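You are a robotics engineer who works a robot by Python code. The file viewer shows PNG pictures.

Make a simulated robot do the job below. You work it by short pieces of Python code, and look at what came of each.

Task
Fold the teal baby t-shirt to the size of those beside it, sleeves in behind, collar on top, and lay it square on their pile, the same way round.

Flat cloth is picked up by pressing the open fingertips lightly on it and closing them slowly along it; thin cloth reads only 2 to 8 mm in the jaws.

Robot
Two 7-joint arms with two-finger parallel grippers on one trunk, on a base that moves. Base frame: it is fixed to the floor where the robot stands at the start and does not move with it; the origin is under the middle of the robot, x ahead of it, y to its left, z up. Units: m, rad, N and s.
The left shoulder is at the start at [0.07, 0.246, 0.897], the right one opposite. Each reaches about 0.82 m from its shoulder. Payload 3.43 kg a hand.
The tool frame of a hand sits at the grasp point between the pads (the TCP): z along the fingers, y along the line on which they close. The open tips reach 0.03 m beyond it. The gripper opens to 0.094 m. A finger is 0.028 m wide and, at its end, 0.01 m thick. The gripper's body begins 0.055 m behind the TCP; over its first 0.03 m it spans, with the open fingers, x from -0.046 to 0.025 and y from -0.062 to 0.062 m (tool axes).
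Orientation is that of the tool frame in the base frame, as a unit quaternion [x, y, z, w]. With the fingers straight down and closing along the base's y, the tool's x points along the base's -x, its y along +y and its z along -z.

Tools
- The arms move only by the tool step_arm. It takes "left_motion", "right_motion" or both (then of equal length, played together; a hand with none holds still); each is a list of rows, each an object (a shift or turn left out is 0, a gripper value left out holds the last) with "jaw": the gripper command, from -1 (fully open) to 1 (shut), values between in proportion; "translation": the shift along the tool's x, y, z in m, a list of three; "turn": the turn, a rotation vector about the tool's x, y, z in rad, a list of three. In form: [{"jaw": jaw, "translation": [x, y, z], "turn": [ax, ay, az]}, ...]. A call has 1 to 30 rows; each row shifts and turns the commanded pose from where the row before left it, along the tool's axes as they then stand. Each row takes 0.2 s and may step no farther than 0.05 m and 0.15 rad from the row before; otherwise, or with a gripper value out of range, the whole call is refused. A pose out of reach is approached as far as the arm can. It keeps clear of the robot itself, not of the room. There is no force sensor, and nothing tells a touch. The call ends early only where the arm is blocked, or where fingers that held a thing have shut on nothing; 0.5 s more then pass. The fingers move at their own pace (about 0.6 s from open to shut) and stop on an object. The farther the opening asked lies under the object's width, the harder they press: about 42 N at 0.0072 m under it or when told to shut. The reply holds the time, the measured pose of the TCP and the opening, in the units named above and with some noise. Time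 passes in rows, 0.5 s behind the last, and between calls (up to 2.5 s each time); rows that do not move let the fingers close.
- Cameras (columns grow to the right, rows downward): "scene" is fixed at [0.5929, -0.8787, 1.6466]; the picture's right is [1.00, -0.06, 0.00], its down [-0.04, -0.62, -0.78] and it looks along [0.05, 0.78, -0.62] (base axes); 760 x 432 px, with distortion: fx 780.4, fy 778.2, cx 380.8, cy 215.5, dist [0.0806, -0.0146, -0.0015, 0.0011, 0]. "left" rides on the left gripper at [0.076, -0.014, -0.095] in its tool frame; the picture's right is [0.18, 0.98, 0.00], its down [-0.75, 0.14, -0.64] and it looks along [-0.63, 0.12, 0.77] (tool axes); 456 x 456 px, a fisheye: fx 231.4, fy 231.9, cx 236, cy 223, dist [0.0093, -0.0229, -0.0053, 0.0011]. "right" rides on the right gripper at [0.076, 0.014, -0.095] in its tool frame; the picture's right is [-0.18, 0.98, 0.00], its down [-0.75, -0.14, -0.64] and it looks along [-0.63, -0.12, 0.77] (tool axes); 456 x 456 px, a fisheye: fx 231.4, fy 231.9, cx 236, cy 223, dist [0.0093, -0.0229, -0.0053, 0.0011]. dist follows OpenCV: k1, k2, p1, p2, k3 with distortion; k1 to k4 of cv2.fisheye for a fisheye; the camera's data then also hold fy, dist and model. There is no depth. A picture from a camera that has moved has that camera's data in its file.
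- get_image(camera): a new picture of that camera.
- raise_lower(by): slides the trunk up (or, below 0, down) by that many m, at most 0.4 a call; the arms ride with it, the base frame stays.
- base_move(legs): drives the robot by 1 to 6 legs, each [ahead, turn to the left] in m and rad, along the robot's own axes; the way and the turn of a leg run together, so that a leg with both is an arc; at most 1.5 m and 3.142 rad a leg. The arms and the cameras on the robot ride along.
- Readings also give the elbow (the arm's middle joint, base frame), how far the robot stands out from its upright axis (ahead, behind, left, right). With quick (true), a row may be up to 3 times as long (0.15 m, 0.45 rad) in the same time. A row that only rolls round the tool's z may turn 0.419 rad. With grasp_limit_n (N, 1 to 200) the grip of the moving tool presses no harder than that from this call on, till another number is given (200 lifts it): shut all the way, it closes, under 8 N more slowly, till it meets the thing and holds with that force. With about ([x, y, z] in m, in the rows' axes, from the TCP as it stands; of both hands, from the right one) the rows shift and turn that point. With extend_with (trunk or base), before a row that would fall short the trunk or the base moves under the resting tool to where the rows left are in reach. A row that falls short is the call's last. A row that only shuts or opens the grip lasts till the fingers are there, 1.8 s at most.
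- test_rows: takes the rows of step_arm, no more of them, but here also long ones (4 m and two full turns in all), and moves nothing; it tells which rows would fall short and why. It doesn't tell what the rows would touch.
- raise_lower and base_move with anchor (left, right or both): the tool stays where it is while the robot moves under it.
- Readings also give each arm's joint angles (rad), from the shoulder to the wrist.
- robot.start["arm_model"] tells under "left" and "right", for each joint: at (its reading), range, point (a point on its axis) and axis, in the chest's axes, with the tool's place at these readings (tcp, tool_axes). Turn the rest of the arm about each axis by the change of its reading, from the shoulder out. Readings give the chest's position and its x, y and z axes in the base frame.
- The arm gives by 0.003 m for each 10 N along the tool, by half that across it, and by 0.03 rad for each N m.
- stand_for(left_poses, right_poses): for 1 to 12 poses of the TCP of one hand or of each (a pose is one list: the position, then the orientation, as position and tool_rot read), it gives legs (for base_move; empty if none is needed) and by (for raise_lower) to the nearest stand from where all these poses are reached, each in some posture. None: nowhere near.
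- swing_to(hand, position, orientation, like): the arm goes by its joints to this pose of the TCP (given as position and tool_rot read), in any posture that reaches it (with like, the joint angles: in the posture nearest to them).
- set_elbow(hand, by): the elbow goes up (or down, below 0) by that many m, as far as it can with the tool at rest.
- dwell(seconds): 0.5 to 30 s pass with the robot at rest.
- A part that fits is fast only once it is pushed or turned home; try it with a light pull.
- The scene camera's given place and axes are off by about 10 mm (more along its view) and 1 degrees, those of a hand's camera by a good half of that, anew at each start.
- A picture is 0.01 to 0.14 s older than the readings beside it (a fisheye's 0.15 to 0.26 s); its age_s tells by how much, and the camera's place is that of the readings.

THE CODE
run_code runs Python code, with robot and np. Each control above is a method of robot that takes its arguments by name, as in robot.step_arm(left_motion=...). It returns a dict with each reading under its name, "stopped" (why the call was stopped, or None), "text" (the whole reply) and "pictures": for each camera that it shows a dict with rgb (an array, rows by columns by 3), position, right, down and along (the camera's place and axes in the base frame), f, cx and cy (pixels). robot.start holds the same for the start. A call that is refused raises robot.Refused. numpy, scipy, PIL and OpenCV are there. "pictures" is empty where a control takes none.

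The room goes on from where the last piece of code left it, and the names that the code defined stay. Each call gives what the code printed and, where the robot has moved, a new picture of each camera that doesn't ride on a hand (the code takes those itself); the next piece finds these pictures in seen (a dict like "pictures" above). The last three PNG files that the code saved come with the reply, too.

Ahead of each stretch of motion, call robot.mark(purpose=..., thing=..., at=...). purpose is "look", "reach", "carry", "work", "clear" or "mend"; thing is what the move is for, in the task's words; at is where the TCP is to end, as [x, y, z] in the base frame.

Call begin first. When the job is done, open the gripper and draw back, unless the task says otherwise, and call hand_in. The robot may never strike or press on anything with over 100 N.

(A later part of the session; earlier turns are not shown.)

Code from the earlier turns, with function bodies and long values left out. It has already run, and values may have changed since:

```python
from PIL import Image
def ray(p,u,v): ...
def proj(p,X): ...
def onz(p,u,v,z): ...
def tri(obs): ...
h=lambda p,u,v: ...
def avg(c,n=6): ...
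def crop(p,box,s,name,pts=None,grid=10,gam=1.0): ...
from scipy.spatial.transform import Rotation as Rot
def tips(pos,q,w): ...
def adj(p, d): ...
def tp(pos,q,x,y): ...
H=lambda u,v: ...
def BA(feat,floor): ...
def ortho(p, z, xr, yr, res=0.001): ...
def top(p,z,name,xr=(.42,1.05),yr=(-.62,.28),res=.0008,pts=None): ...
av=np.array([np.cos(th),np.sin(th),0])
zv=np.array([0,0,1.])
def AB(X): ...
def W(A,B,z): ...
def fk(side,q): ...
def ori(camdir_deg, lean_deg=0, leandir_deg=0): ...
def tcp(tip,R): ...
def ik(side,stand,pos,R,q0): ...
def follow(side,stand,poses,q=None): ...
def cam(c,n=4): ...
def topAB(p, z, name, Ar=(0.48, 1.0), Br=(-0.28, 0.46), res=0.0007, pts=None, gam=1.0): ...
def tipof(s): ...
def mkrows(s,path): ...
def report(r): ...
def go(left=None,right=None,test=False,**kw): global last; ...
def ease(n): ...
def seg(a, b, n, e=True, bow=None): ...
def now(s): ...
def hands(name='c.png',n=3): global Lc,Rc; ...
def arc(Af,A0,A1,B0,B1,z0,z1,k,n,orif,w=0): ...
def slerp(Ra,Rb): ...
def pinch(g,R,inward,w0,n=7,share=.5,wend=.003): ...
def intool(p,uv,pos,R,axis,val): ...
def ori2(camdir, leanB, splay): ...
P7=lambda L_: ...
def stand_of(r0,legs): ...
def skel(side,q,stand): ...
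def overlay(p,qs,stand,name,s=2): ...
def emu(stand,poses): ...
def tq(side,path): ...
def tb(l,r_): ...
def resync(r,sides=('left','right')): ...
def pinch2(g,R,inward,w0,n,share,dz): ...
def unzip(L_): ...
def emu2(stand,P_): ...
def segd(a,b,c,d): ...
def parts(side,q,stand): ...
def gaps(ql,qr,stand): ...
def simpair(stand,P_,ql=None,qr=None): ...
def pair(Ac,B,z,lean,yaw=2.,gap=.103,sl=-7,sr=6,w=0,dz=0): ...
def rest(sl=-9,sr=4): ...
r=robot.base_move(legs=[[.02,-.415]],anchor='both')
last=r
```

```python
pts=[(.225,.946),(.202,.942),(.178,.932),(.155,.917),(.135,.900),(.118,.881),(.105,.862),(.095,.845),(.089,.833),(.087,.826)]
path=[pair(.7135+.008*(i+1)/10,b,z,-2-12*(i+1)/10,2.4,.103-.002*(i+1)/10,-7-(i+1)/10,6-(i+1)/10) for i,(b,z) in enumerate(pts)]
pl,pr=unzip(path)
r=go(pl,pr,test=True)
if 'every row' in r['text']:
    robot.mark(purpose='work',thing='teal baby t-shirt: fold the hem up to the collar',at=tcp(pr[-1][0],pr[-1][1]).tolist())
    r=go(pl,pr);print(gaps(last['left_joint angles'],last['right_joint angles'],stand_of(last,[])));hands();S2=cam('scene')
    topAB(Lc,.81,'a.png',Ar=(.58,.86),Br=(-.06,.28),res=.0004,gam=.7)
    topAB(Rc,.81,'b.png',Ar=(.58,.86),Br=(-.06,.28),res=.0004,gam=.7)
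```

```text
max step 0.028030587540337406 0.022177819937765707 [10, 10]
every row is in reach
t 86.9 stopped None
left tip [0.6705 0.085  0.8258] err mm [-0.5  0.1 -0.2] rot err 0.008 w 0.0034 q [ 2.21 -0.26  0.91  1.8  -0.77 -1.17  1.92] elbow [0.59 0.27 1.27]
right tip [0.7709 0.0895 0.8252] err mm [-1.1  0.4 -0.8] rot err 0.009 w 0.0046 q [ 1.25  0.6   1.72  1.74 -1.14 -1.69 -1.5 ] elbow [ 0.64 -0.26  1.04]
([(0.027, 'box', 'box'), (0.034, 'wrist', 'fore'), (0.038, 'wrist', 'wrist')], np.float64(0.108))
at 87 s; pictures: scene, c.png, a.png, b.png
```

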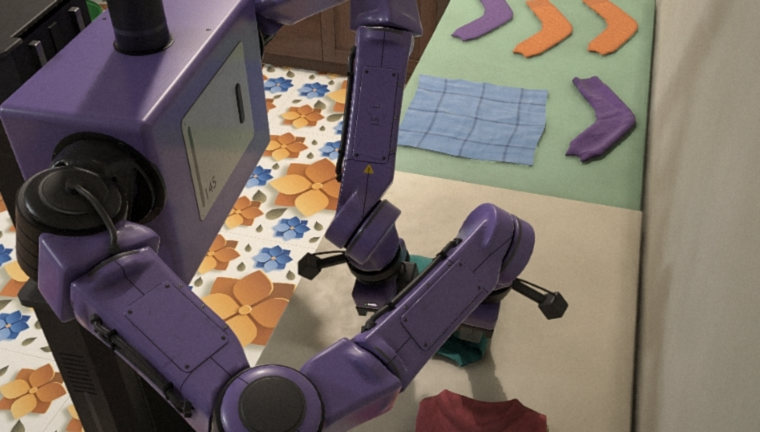

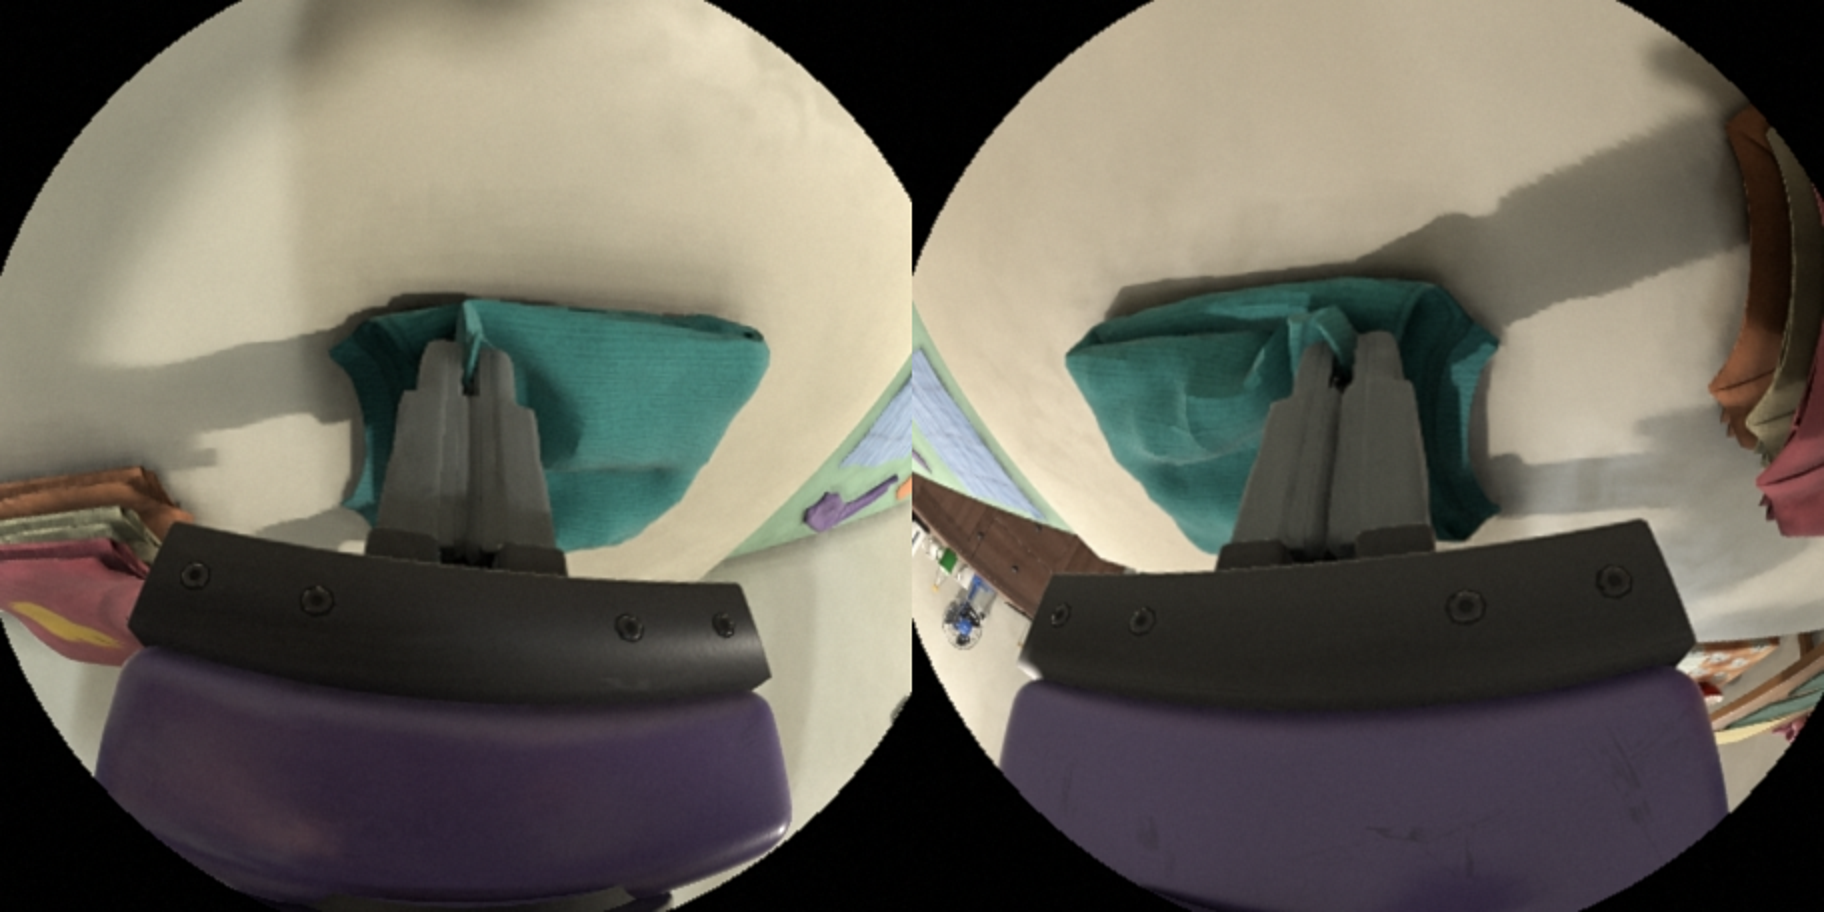

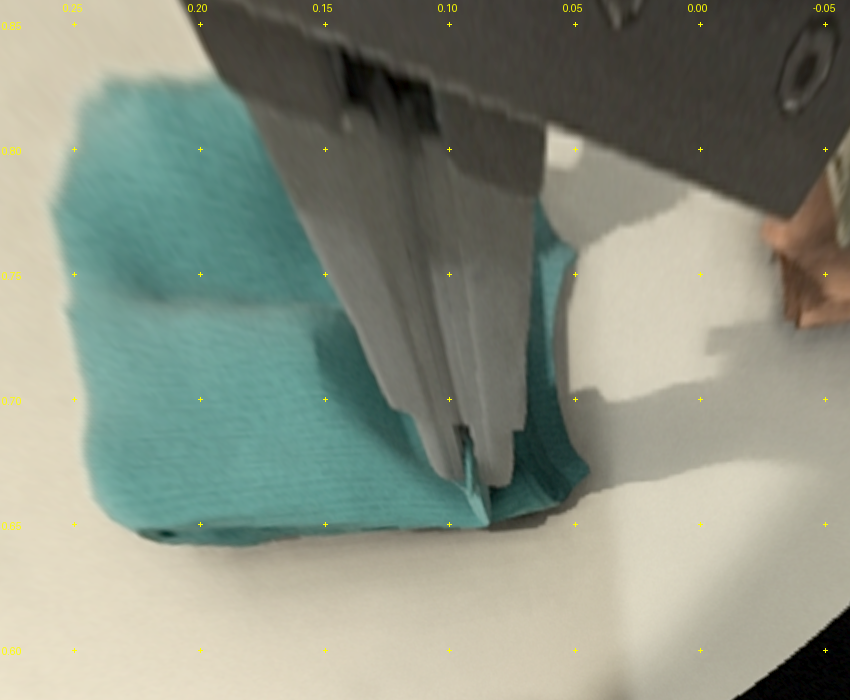

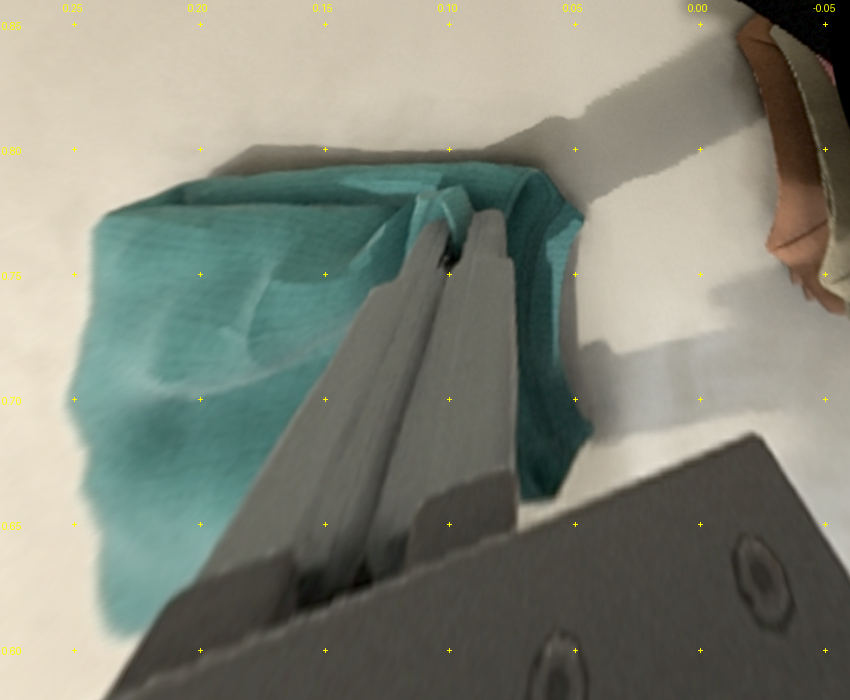

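```python
robot.mark(purpose='reach',thing='folded teal baby t-shirt: shoulders and hem together',at=tcp(W(.77,.064,.806),ori2(0,-9,5)).tolist())
G=.098
path=[pair(.7215,.0825,.824,-12,2.3,.1,-7.5,5),pair(.7215,.080,.823,-10,2.2,G,-7.5,5,w=.010),pair(.7215,.076,.826,-8,2.2,G,-7.5,5,w=.022),pair(.7215,.070,.828,-7,2.2,G,-7.5,5,w=.034),
 pair(.7215,.064,.828,-7,2.2,G,-7.5,5,w=.045),pair(.7215,.0625,.825,-8,2.2,G,-7.5,5,w=.045),pair(.7215,.062,.818,-9,2.2,G,-7.5,5,w=.045),pair(.7215,.062,.811,-9,2.2,G,-7.5,5,w=.045),pair(.7215,.062,.807,-9,2.2,G,-7.5,5,w=.045),pair(.7215,.062,.8045,-9,2.2,G,-7.5,5,w=.045)]
pl,pr=unzip(path)
r=go(pl,pr,test=True)
if 'every row' in r['text']:
    r=go(pl,pr);print(gaps(last['left_joint angles'],last['right_joint angles'],stand_of(last,[])));hands()
    def zoom(name='b.png',box=(140,120,320,280),s=5):
        im=Image.new('RGB',(2*(box[2]-box[0])*s,(box[3]-box[1])*s))
        for i,(p,o) in enumerate(((Lc,0),(Rc,-12))):
            a=(255*(p['rgb']/255.)**.6).astype(np.uint8);c=Image.fromarray(a).crop((box[0]+o,box[1],box[2]+o,box[3]));im.paste(c.resize((c.width*s,c.height*s),Image.BICUBIC),(i*c.width*s,0))
        im.save(name)
    zoom()
```

```text
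max step 0.00714960972526301 0.03592783599012443 [10, 10]
every row is in reach
t 89.3 stopped None
left tip [0.6719 0.0603 0.8064] err mm [-0.6  0.2  1.9] rot err 0.003 w 0.0449 q [ 2.1  -0.24  0.93  1.75 -0.87 -1.14  1.95] elbow [0.61 0.28 1.24]
right tip [0.7696 0.0638 0.8062] err mm [-0.8 -0.1  1.7] rot err 0.006 w 0.0456 q [ 1.25  0.63  1.68  1.76 -1.17 -1.72 -1.48] elbow [ 0.64 -0.27  1.04]
([(0.022, 'box', 'box'), (0.027, 'wrist', 'fore'), (0.03, 'wrist', 'wrist')], np.float64(0.111))
at 89 s; pictures: scene, c.png, b.png
```

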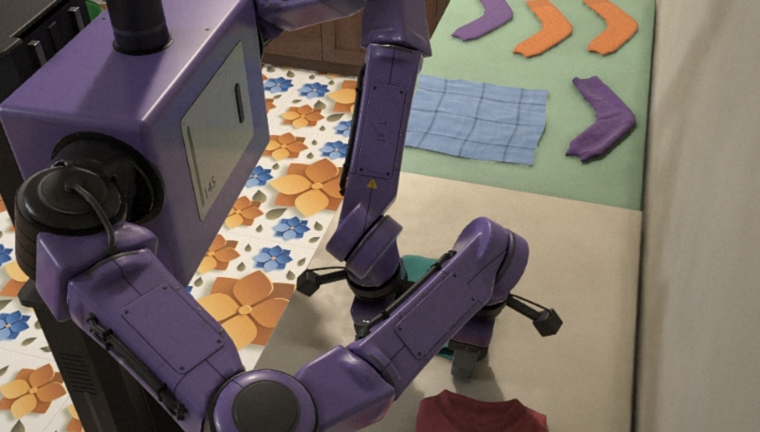

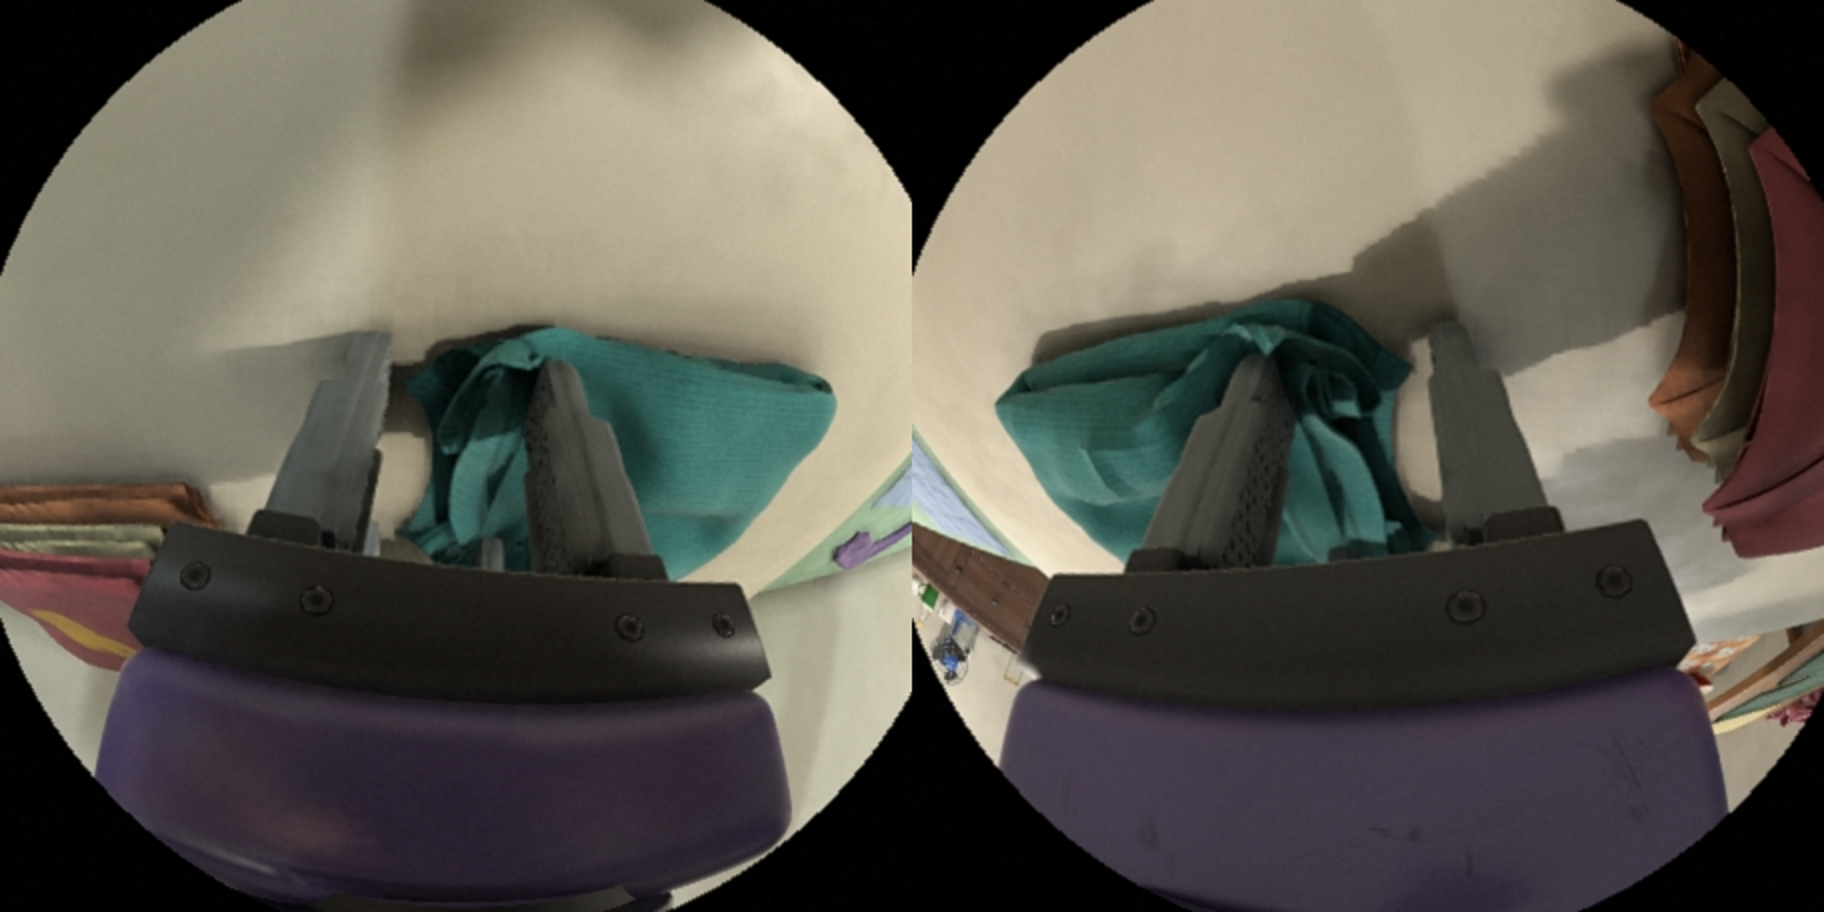

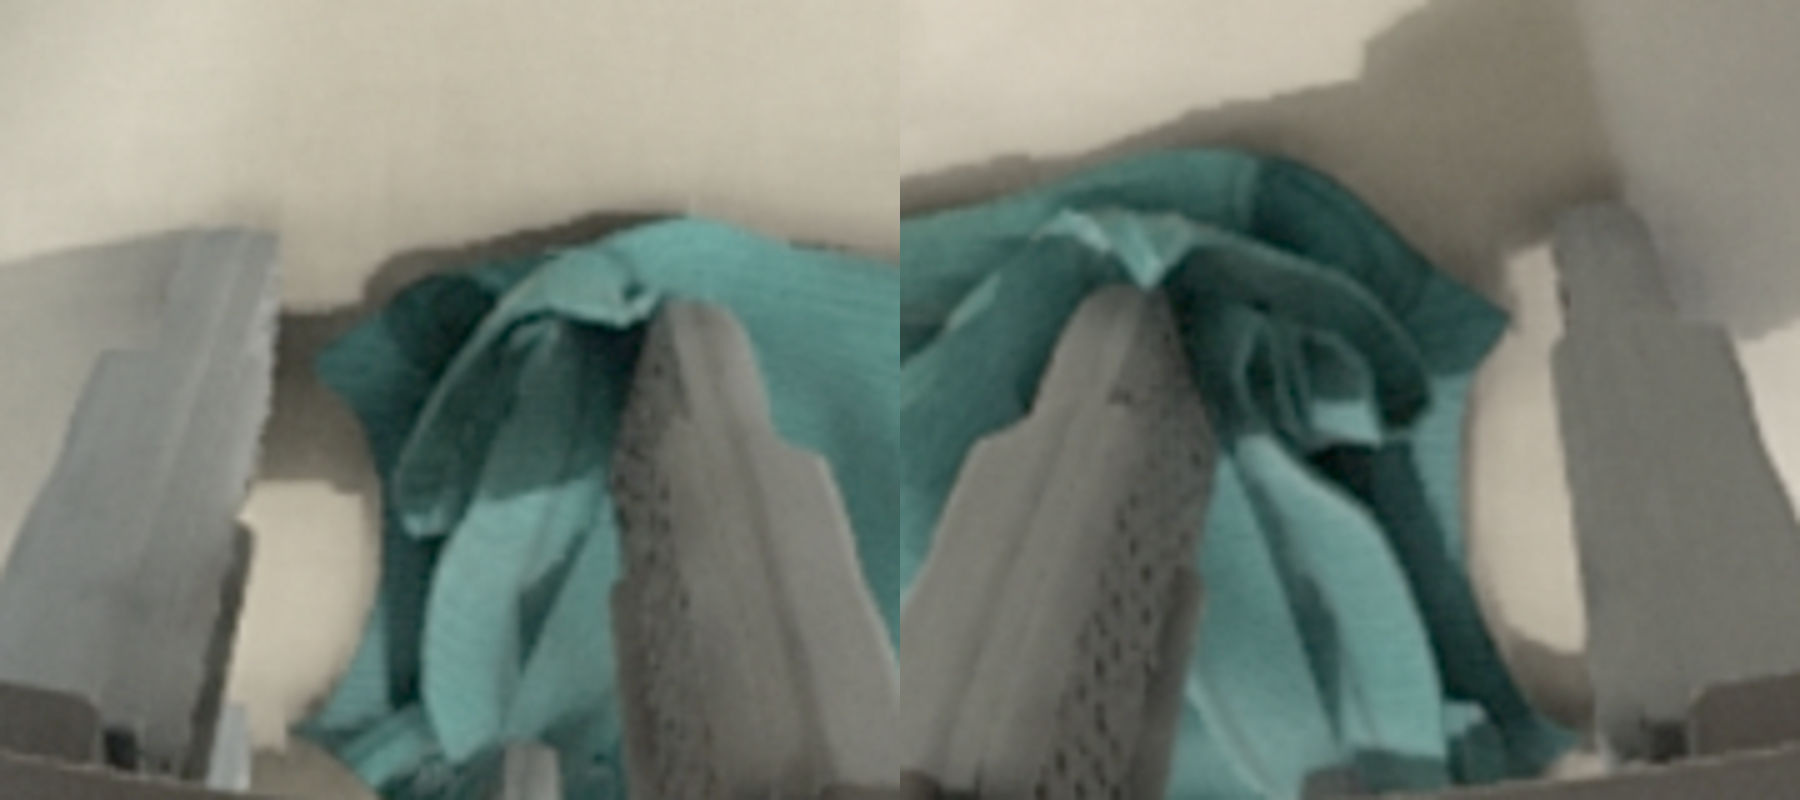

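```python
path=[]
for w in[.040,.035,.030,.025,.020,.015,.008,0]:
    we=max(w,.009);s=(.045-we)/.036
    path.append(pair(.7215,.062+.5*(.045-we),.8043+.0006*s,-9-5*s,2.2,G,-7.5,5,w=w))
pl,pr=unzip(path)
r=go(pl,pr);hands();zoom()
```

```text
t 96.2 stopped None
left tip [0.6714 0.0773 0.8075] err mm [-1.1 -0.9  2.6] rot err 0.004 w 0.0034 q [ 2.1  -0.26  0.93  1.74 -0.83 -1.24  1.97] elbow [0.61 0.27 1.24]
right tip [0.7689 0.0812 0.8069] err mm [-1.6 -0.6  2. ] rot err 0.006 w 0.0076 q [ 1.22  0.63  1.71  1.75 -1.18 -1.64 -1.53] elbow [ 0.64 -0.27  1.03]
at 97 s; pictures: scene, c.png, b.png
```

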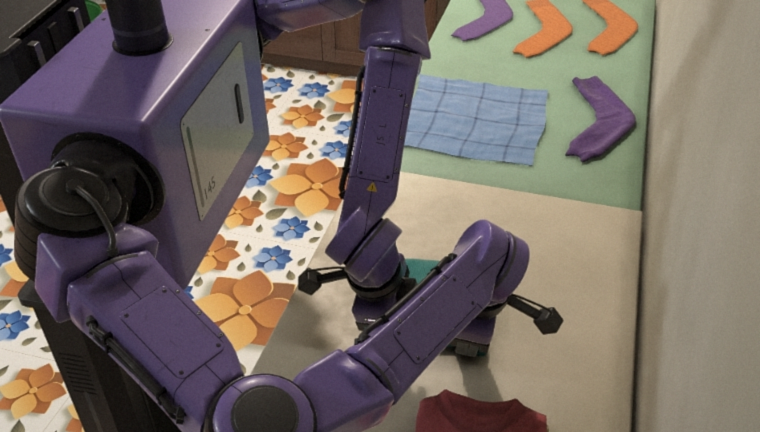

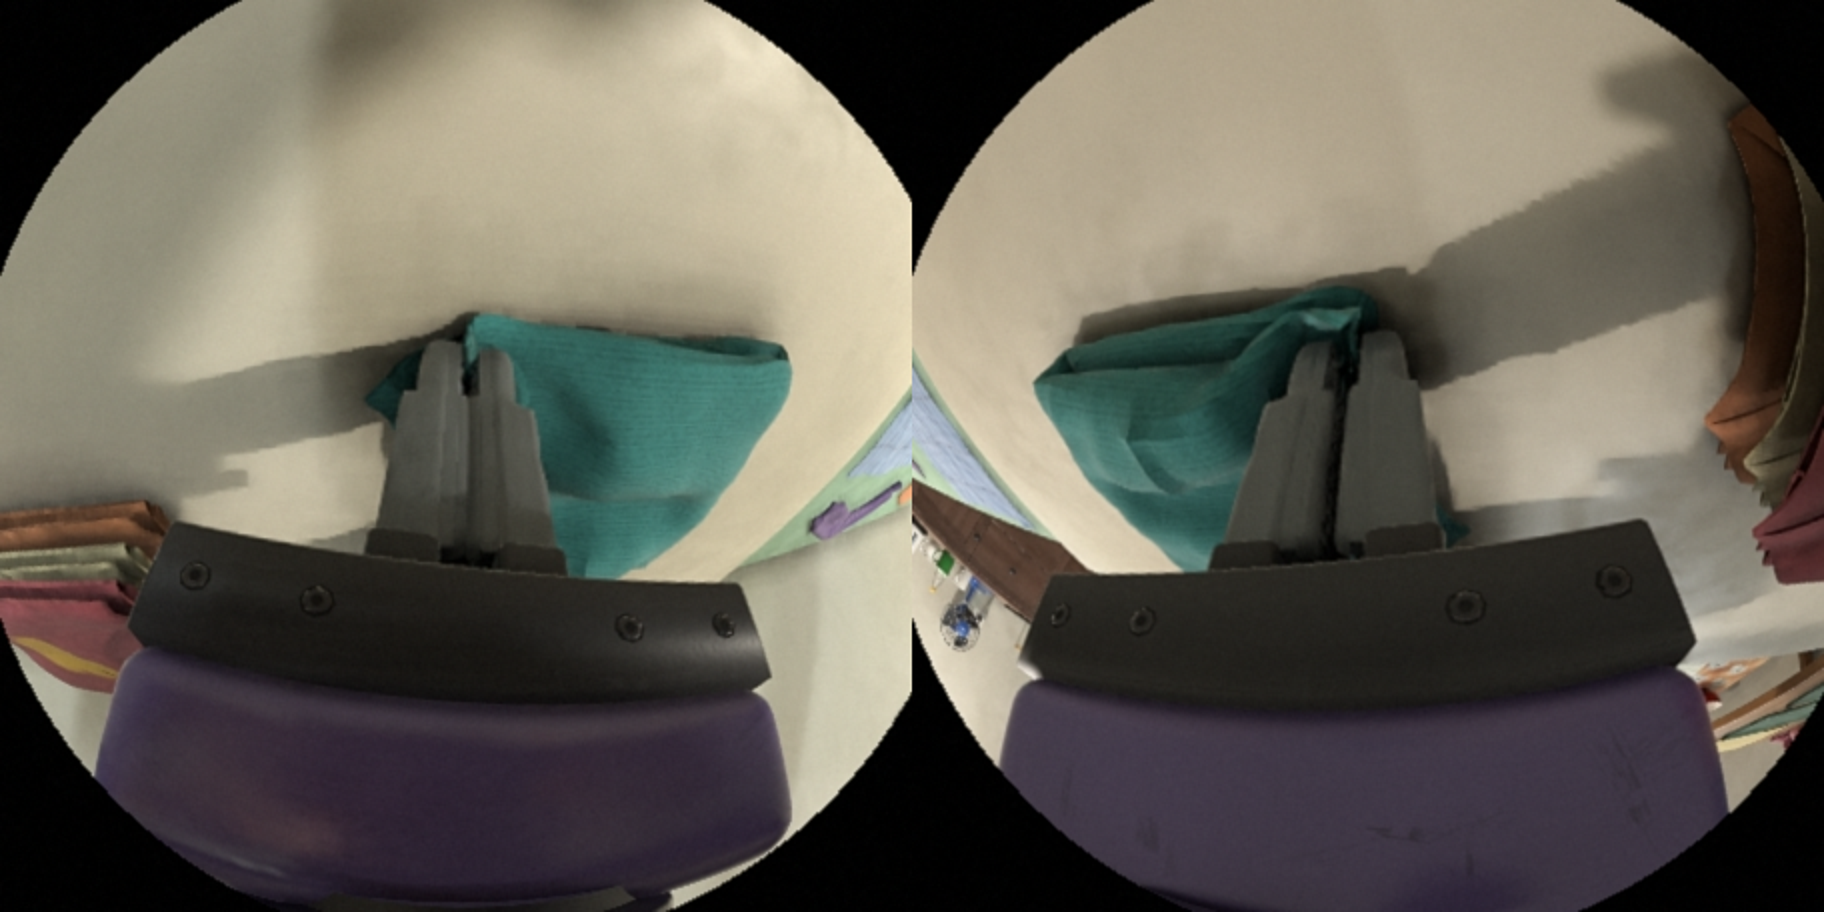

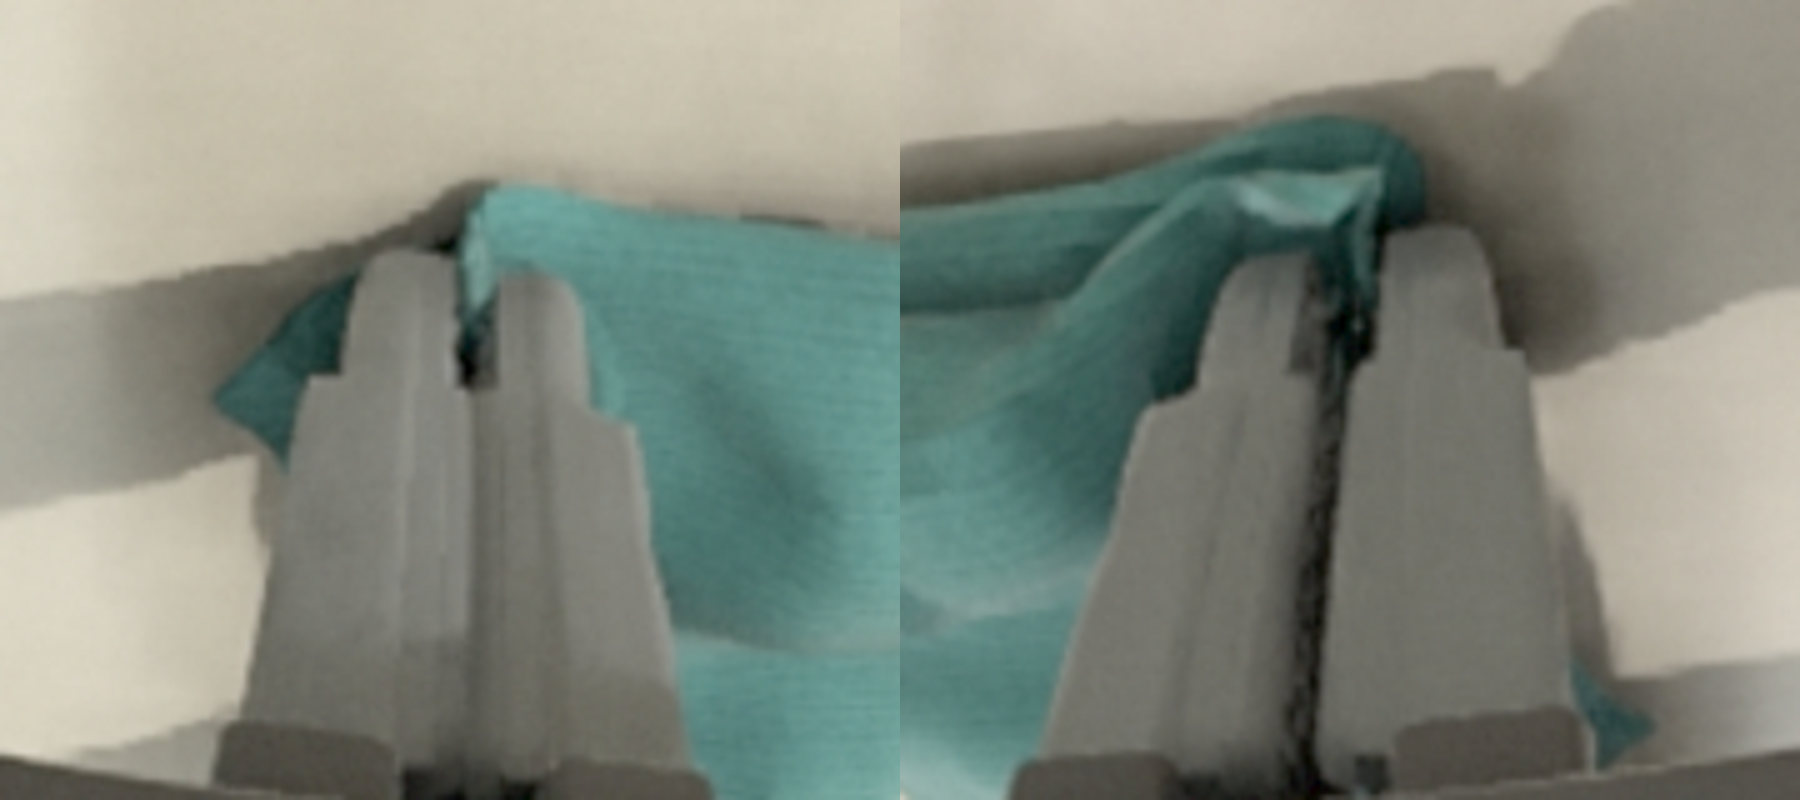

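```python
topAB(Lc,.803,'a.png',Ar=(.62,.76),Br=(0,.14),res=.0002,gam=.6)
stand=stand_of(last,[])
def LP(A,B,z,lean,sp,w,yaw=2.2): return (W(A,B,z),Rot.from_euler('z',np.radians(yaw))*ori2(180,lean,sp),w)
def RP(A,B,z,lean,sp,w,yaw=2.2): return (W(A,B,z),Rot.from_euler('z',np.radians(yaw))*ori2(0,lean,sp),w)
for rs,rl in[(12,-14),(14,-14),(14,-22),(16,-20)]:
    print(rs,rl);simpair(stand,[(LP(.671,.06,.805,-9,0,.045),RP(.771,.082,.812,rl,rs,0)),(LP(.671,.078,.805,-14,0,.0),RP(.771,.082,.812,rl,rs,0))])
```

```text
12 -14
[0.67 0.06 0.8 ] 0.000 0.000 ([(0.026, 'box', 'box'), (0.026, 'wrist', 'fore'), (0.032, 'wrist', 'wrist')], np.float64(0.094)) [-0.01  1.66] [0.58 1.63]
[0.67 0.08 0.8 ] 0.000 0.000 ([(0.025, 'box', 'box'), (0.026, 'wrist', 'fore'), (0.032, 'wrist', 'wrist')], np.float64(0.094)) [-0.02  1.65] [0.57 1.63]
14 -14
[0.67 0.06 0.8 ] 0.000 0.000 ([(0.029, 'box', 'box'), (0.03, 'wrist', 'fore'), (0.04, 'wrist', 'wrist')], np.float64(0.09)) [-0.01  1.66] [0.56 1.59]
[0.67 0.08 0.8 ] 0.000 0.000 ([(0.028, 'box', 'box'), (0.03, 'wrist', 'fore'), (0.039, 'wrist', 'wrist')], np.float64(0.09)) [-0.02  1.65] [0.55 1.59]
14 -22
[0.67 0.06 0.8 ] 0.000 0.000 ([(0.029, 'box', 'box'), (0.042, 'wrist', 'fore'), (0.043, 'wrist', 'wrist')], np.float64(0.089)) [-0.01  1.66] [0.64 1.62]
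[0.67 0.08 0.8 ] 0.000 0.000 ([(0.029, 'box', 'box'), (0.041, 'wrist', 'fore'), (0.042, 'wrist', 'wrist')], np.float64(0.089)) [-0.02  1.65] [0.64 1.62]
16 -20
[0.67 0.06 0.8 ] 0.000 0.000 ([(0.032, 'box', 'box'), (0.043, 'wrist', 'fore'), (0.049, 'wrist', 'wrist')], np.float64(0.086)) [-0.01  1.66] [0.6  1.58]
[0.67 0.08 0.8 ] 0.000 0.000 ([(0.032, 'box', 'box'), (0.043, 'wrist', 'fore'), (0.048, 'wrist', 'wrist')], np.float64(0.086)) [-0.02  1.65] [0.6  1.58]
at 97 s; pictures: a.png
```

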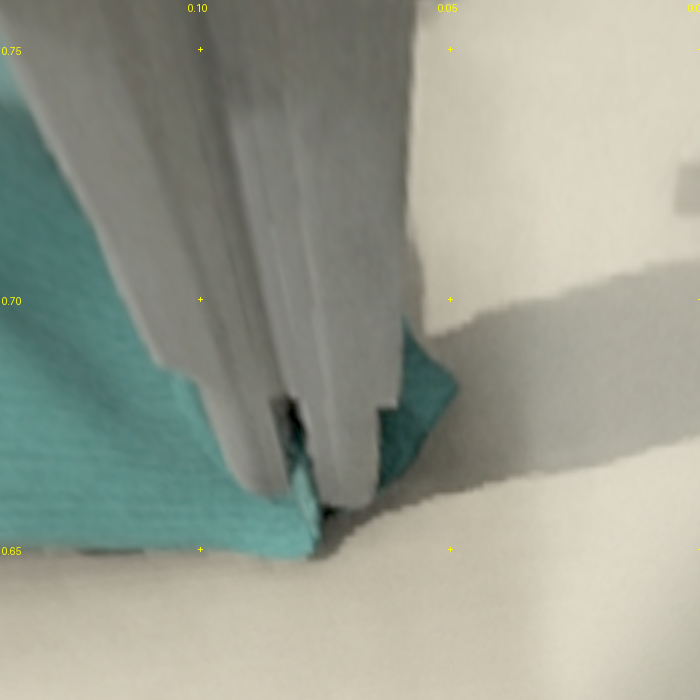

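```python
robot.mark(purpose='mend',thing='folded teal baby t-shirt: near shoulder, missed by the left pinch',at=tcp(W(.674,.064,.805),ori2(180,-9,0)).tolist())
pl=[LP(.6725,.0785,.811,-13,-6.5,0),LP(.673,.079,.819,-11,-5,0),LP(.673,.077,.823,-9,-3.5,.014),LP(.6735,.071,.825,-8,-2,.028),LP(.674,.0645,.825,-8,-1,.046),LP(.674,.0635,.823,-8,0,.046),
    LP(.674,.0635,.817,-9,0,.046),LP(.674,.0635,.810,-9,0,.046),LP(.674,.0635,.8055,-9,0,.046),LP(.674,.0635,.8022,-9,0,.046)]
pr=[RP(.770,.0818,.807+.004*s,-14,5+8*s,0) for s in(.2,.45,.7,.9,1,1,1,1,1,1)]
r=go(pl,pr,test=True)
if 'every row' in r['text']:
    r=go(pl,pr);print(gaps(last['left_joint angles'],last['right_joint angles'],stand_of(last,[])));hands();zoom()
    topAB(Lc,.803,'a.png',Ar=(.62,.76),Br=(0,.14),res=.0002,gam=.6)
```

```text
max step 0.00852486192505715 0.043632433780724574 [10, 10]
every row is in reach
t 99.0 stopped None
left tip [0.6736 0.0633 0.8047] err mm [-0.4 -0.2  2.5] rot err 0.005 w 0.0458 q [ 2.   -0.18  0.96  1.67 -0.77 -1.24  1.85] elbow [0.62 0.3  1.22]
right tip [0.7686 0.0814 0.8113] err mm [-1.4 -0.4  0.3] rot err 0.003 w 0.0071 q [ 1.23  0.57  1.73  1.62 -1.   -1.75 -1.58] elbow [ 0.64 -0.25  1.03]
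([(0.022, 'box', 'box'), (0.023, 'wrist', 'fore'), (0.03, 'wrist', 'wrist')], np.float64(0.095))
at 99 s; pictures: scene, c.png, b.png, a.png
```

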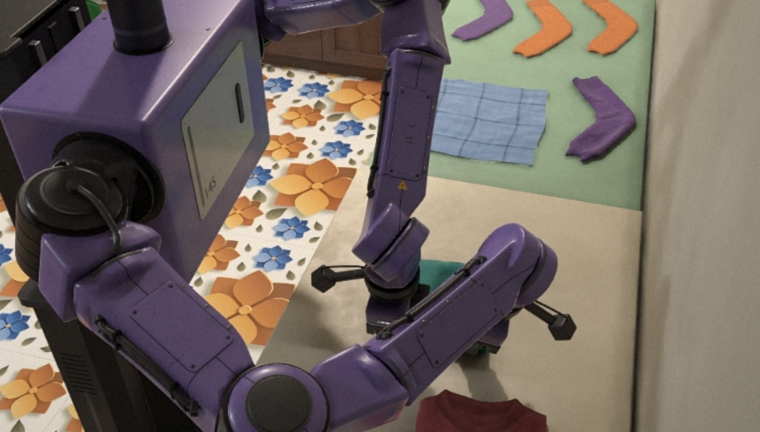

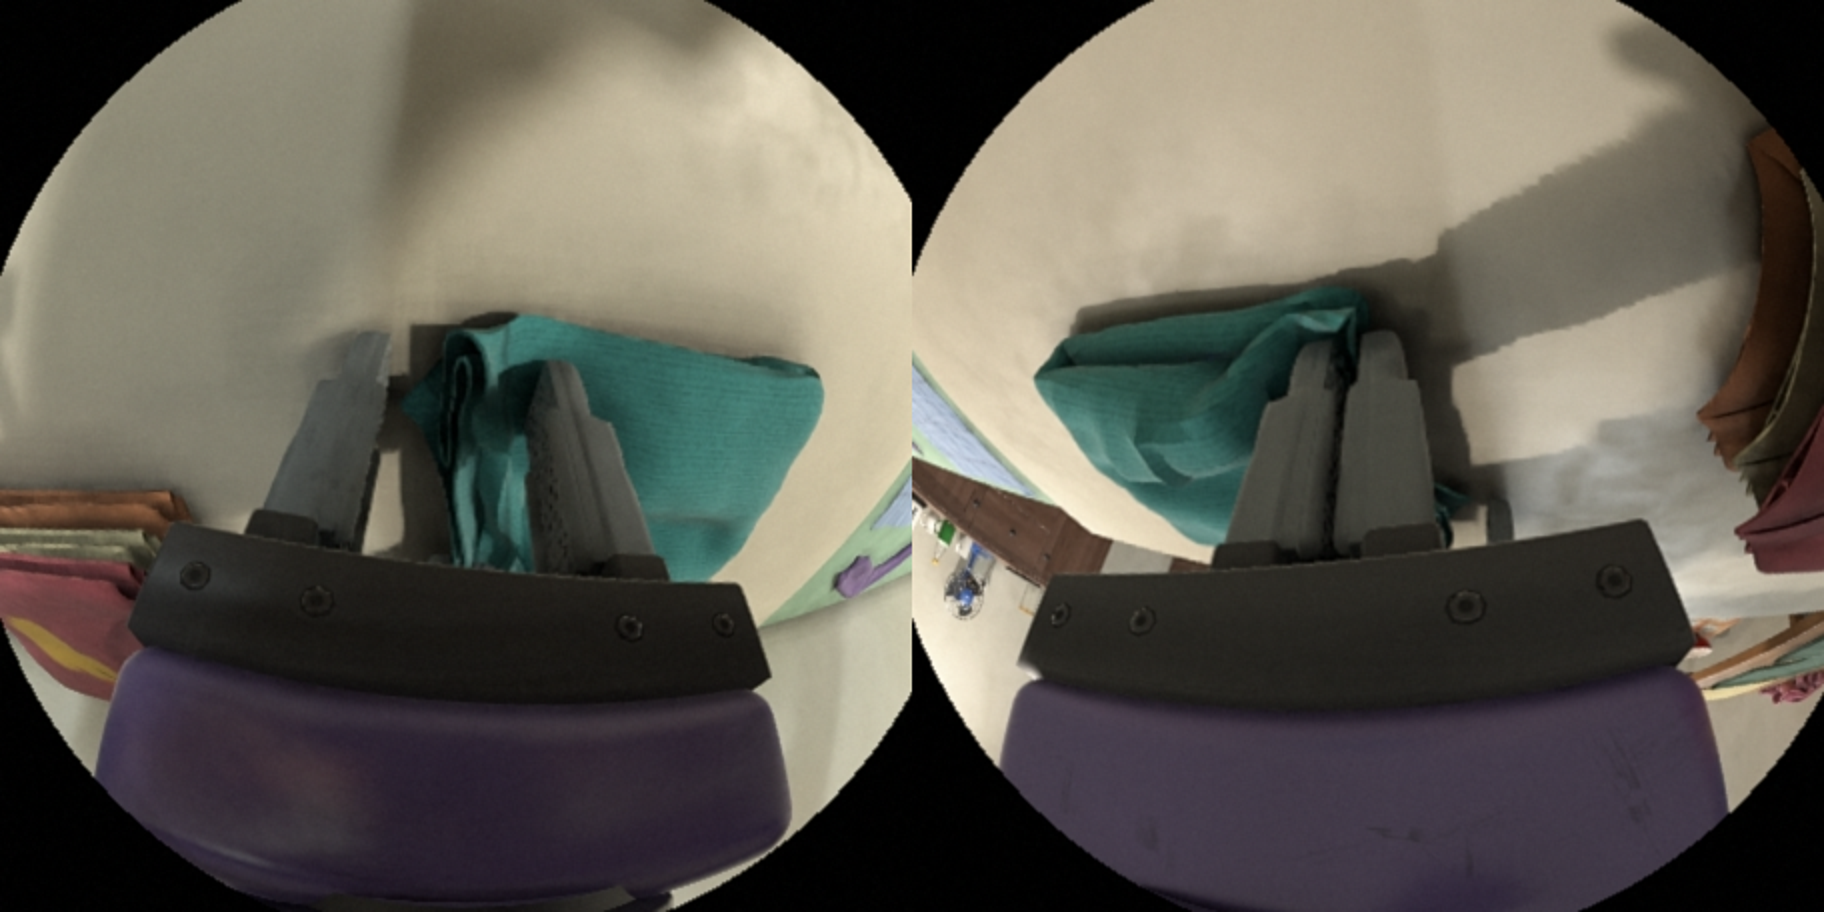

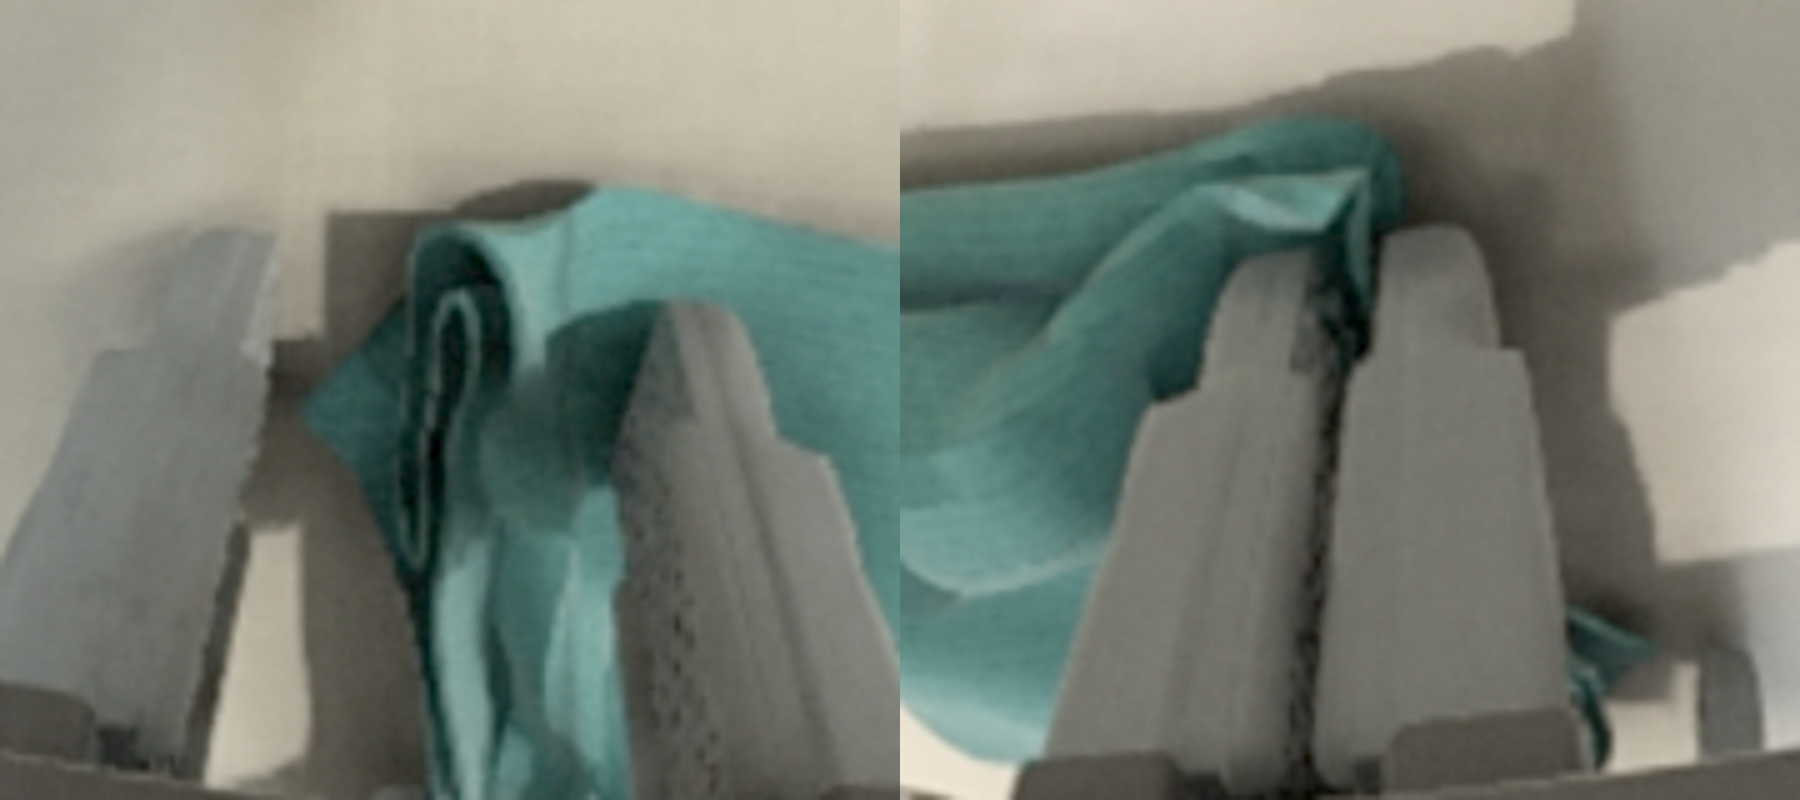

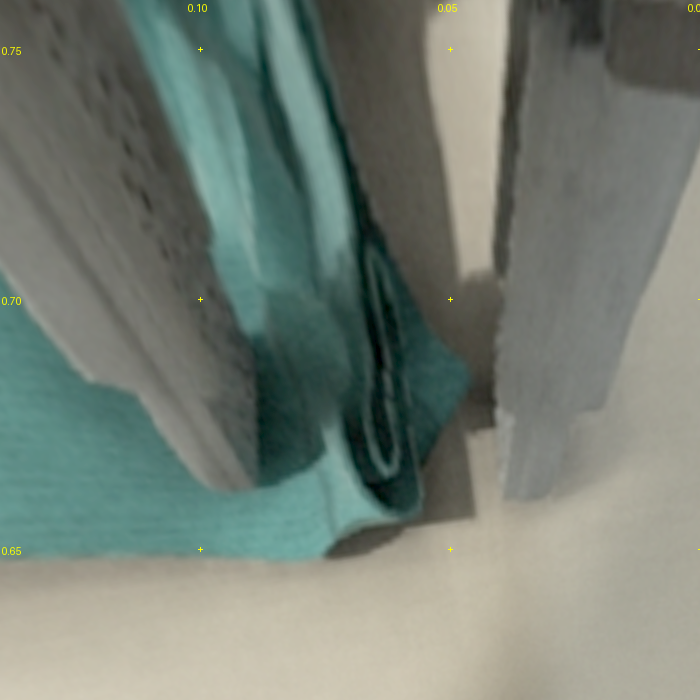

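```python
def lrow(w):
    we=max(w,.008);s=(.046-we)/.038
    return LP(.674,.0635+.46*(.046-we),.8020+.0012*s**2,-9-6*s,0,w)
pl=[lrow(w) for w in(.041,.036,.031,.026)]
r=go(pl);hands();zoom()
```

```text
t 100.2 stopped None
left tip [0.6735 0.0717 0.8046] err mm [-0.5 -1.   2.2] rot err 0.007 w 0.0252 q [ 2.01 -0.2   0.94  1.66 -0.73 -1.28  1.85] elbow [0.62 0.29 1.22]
right tip [0.7683 0.0811 0.811 ] err mm [-1.7 -0.7  0. ] rot err 0.005 w 0.0071 q [ 1.23  0.57  1.73  1.62 -1.   -1.75 -1.58] elbow [ 0.64 -0.25  1.03]
at 100 s; pictures: scene, c.png, b.png
```

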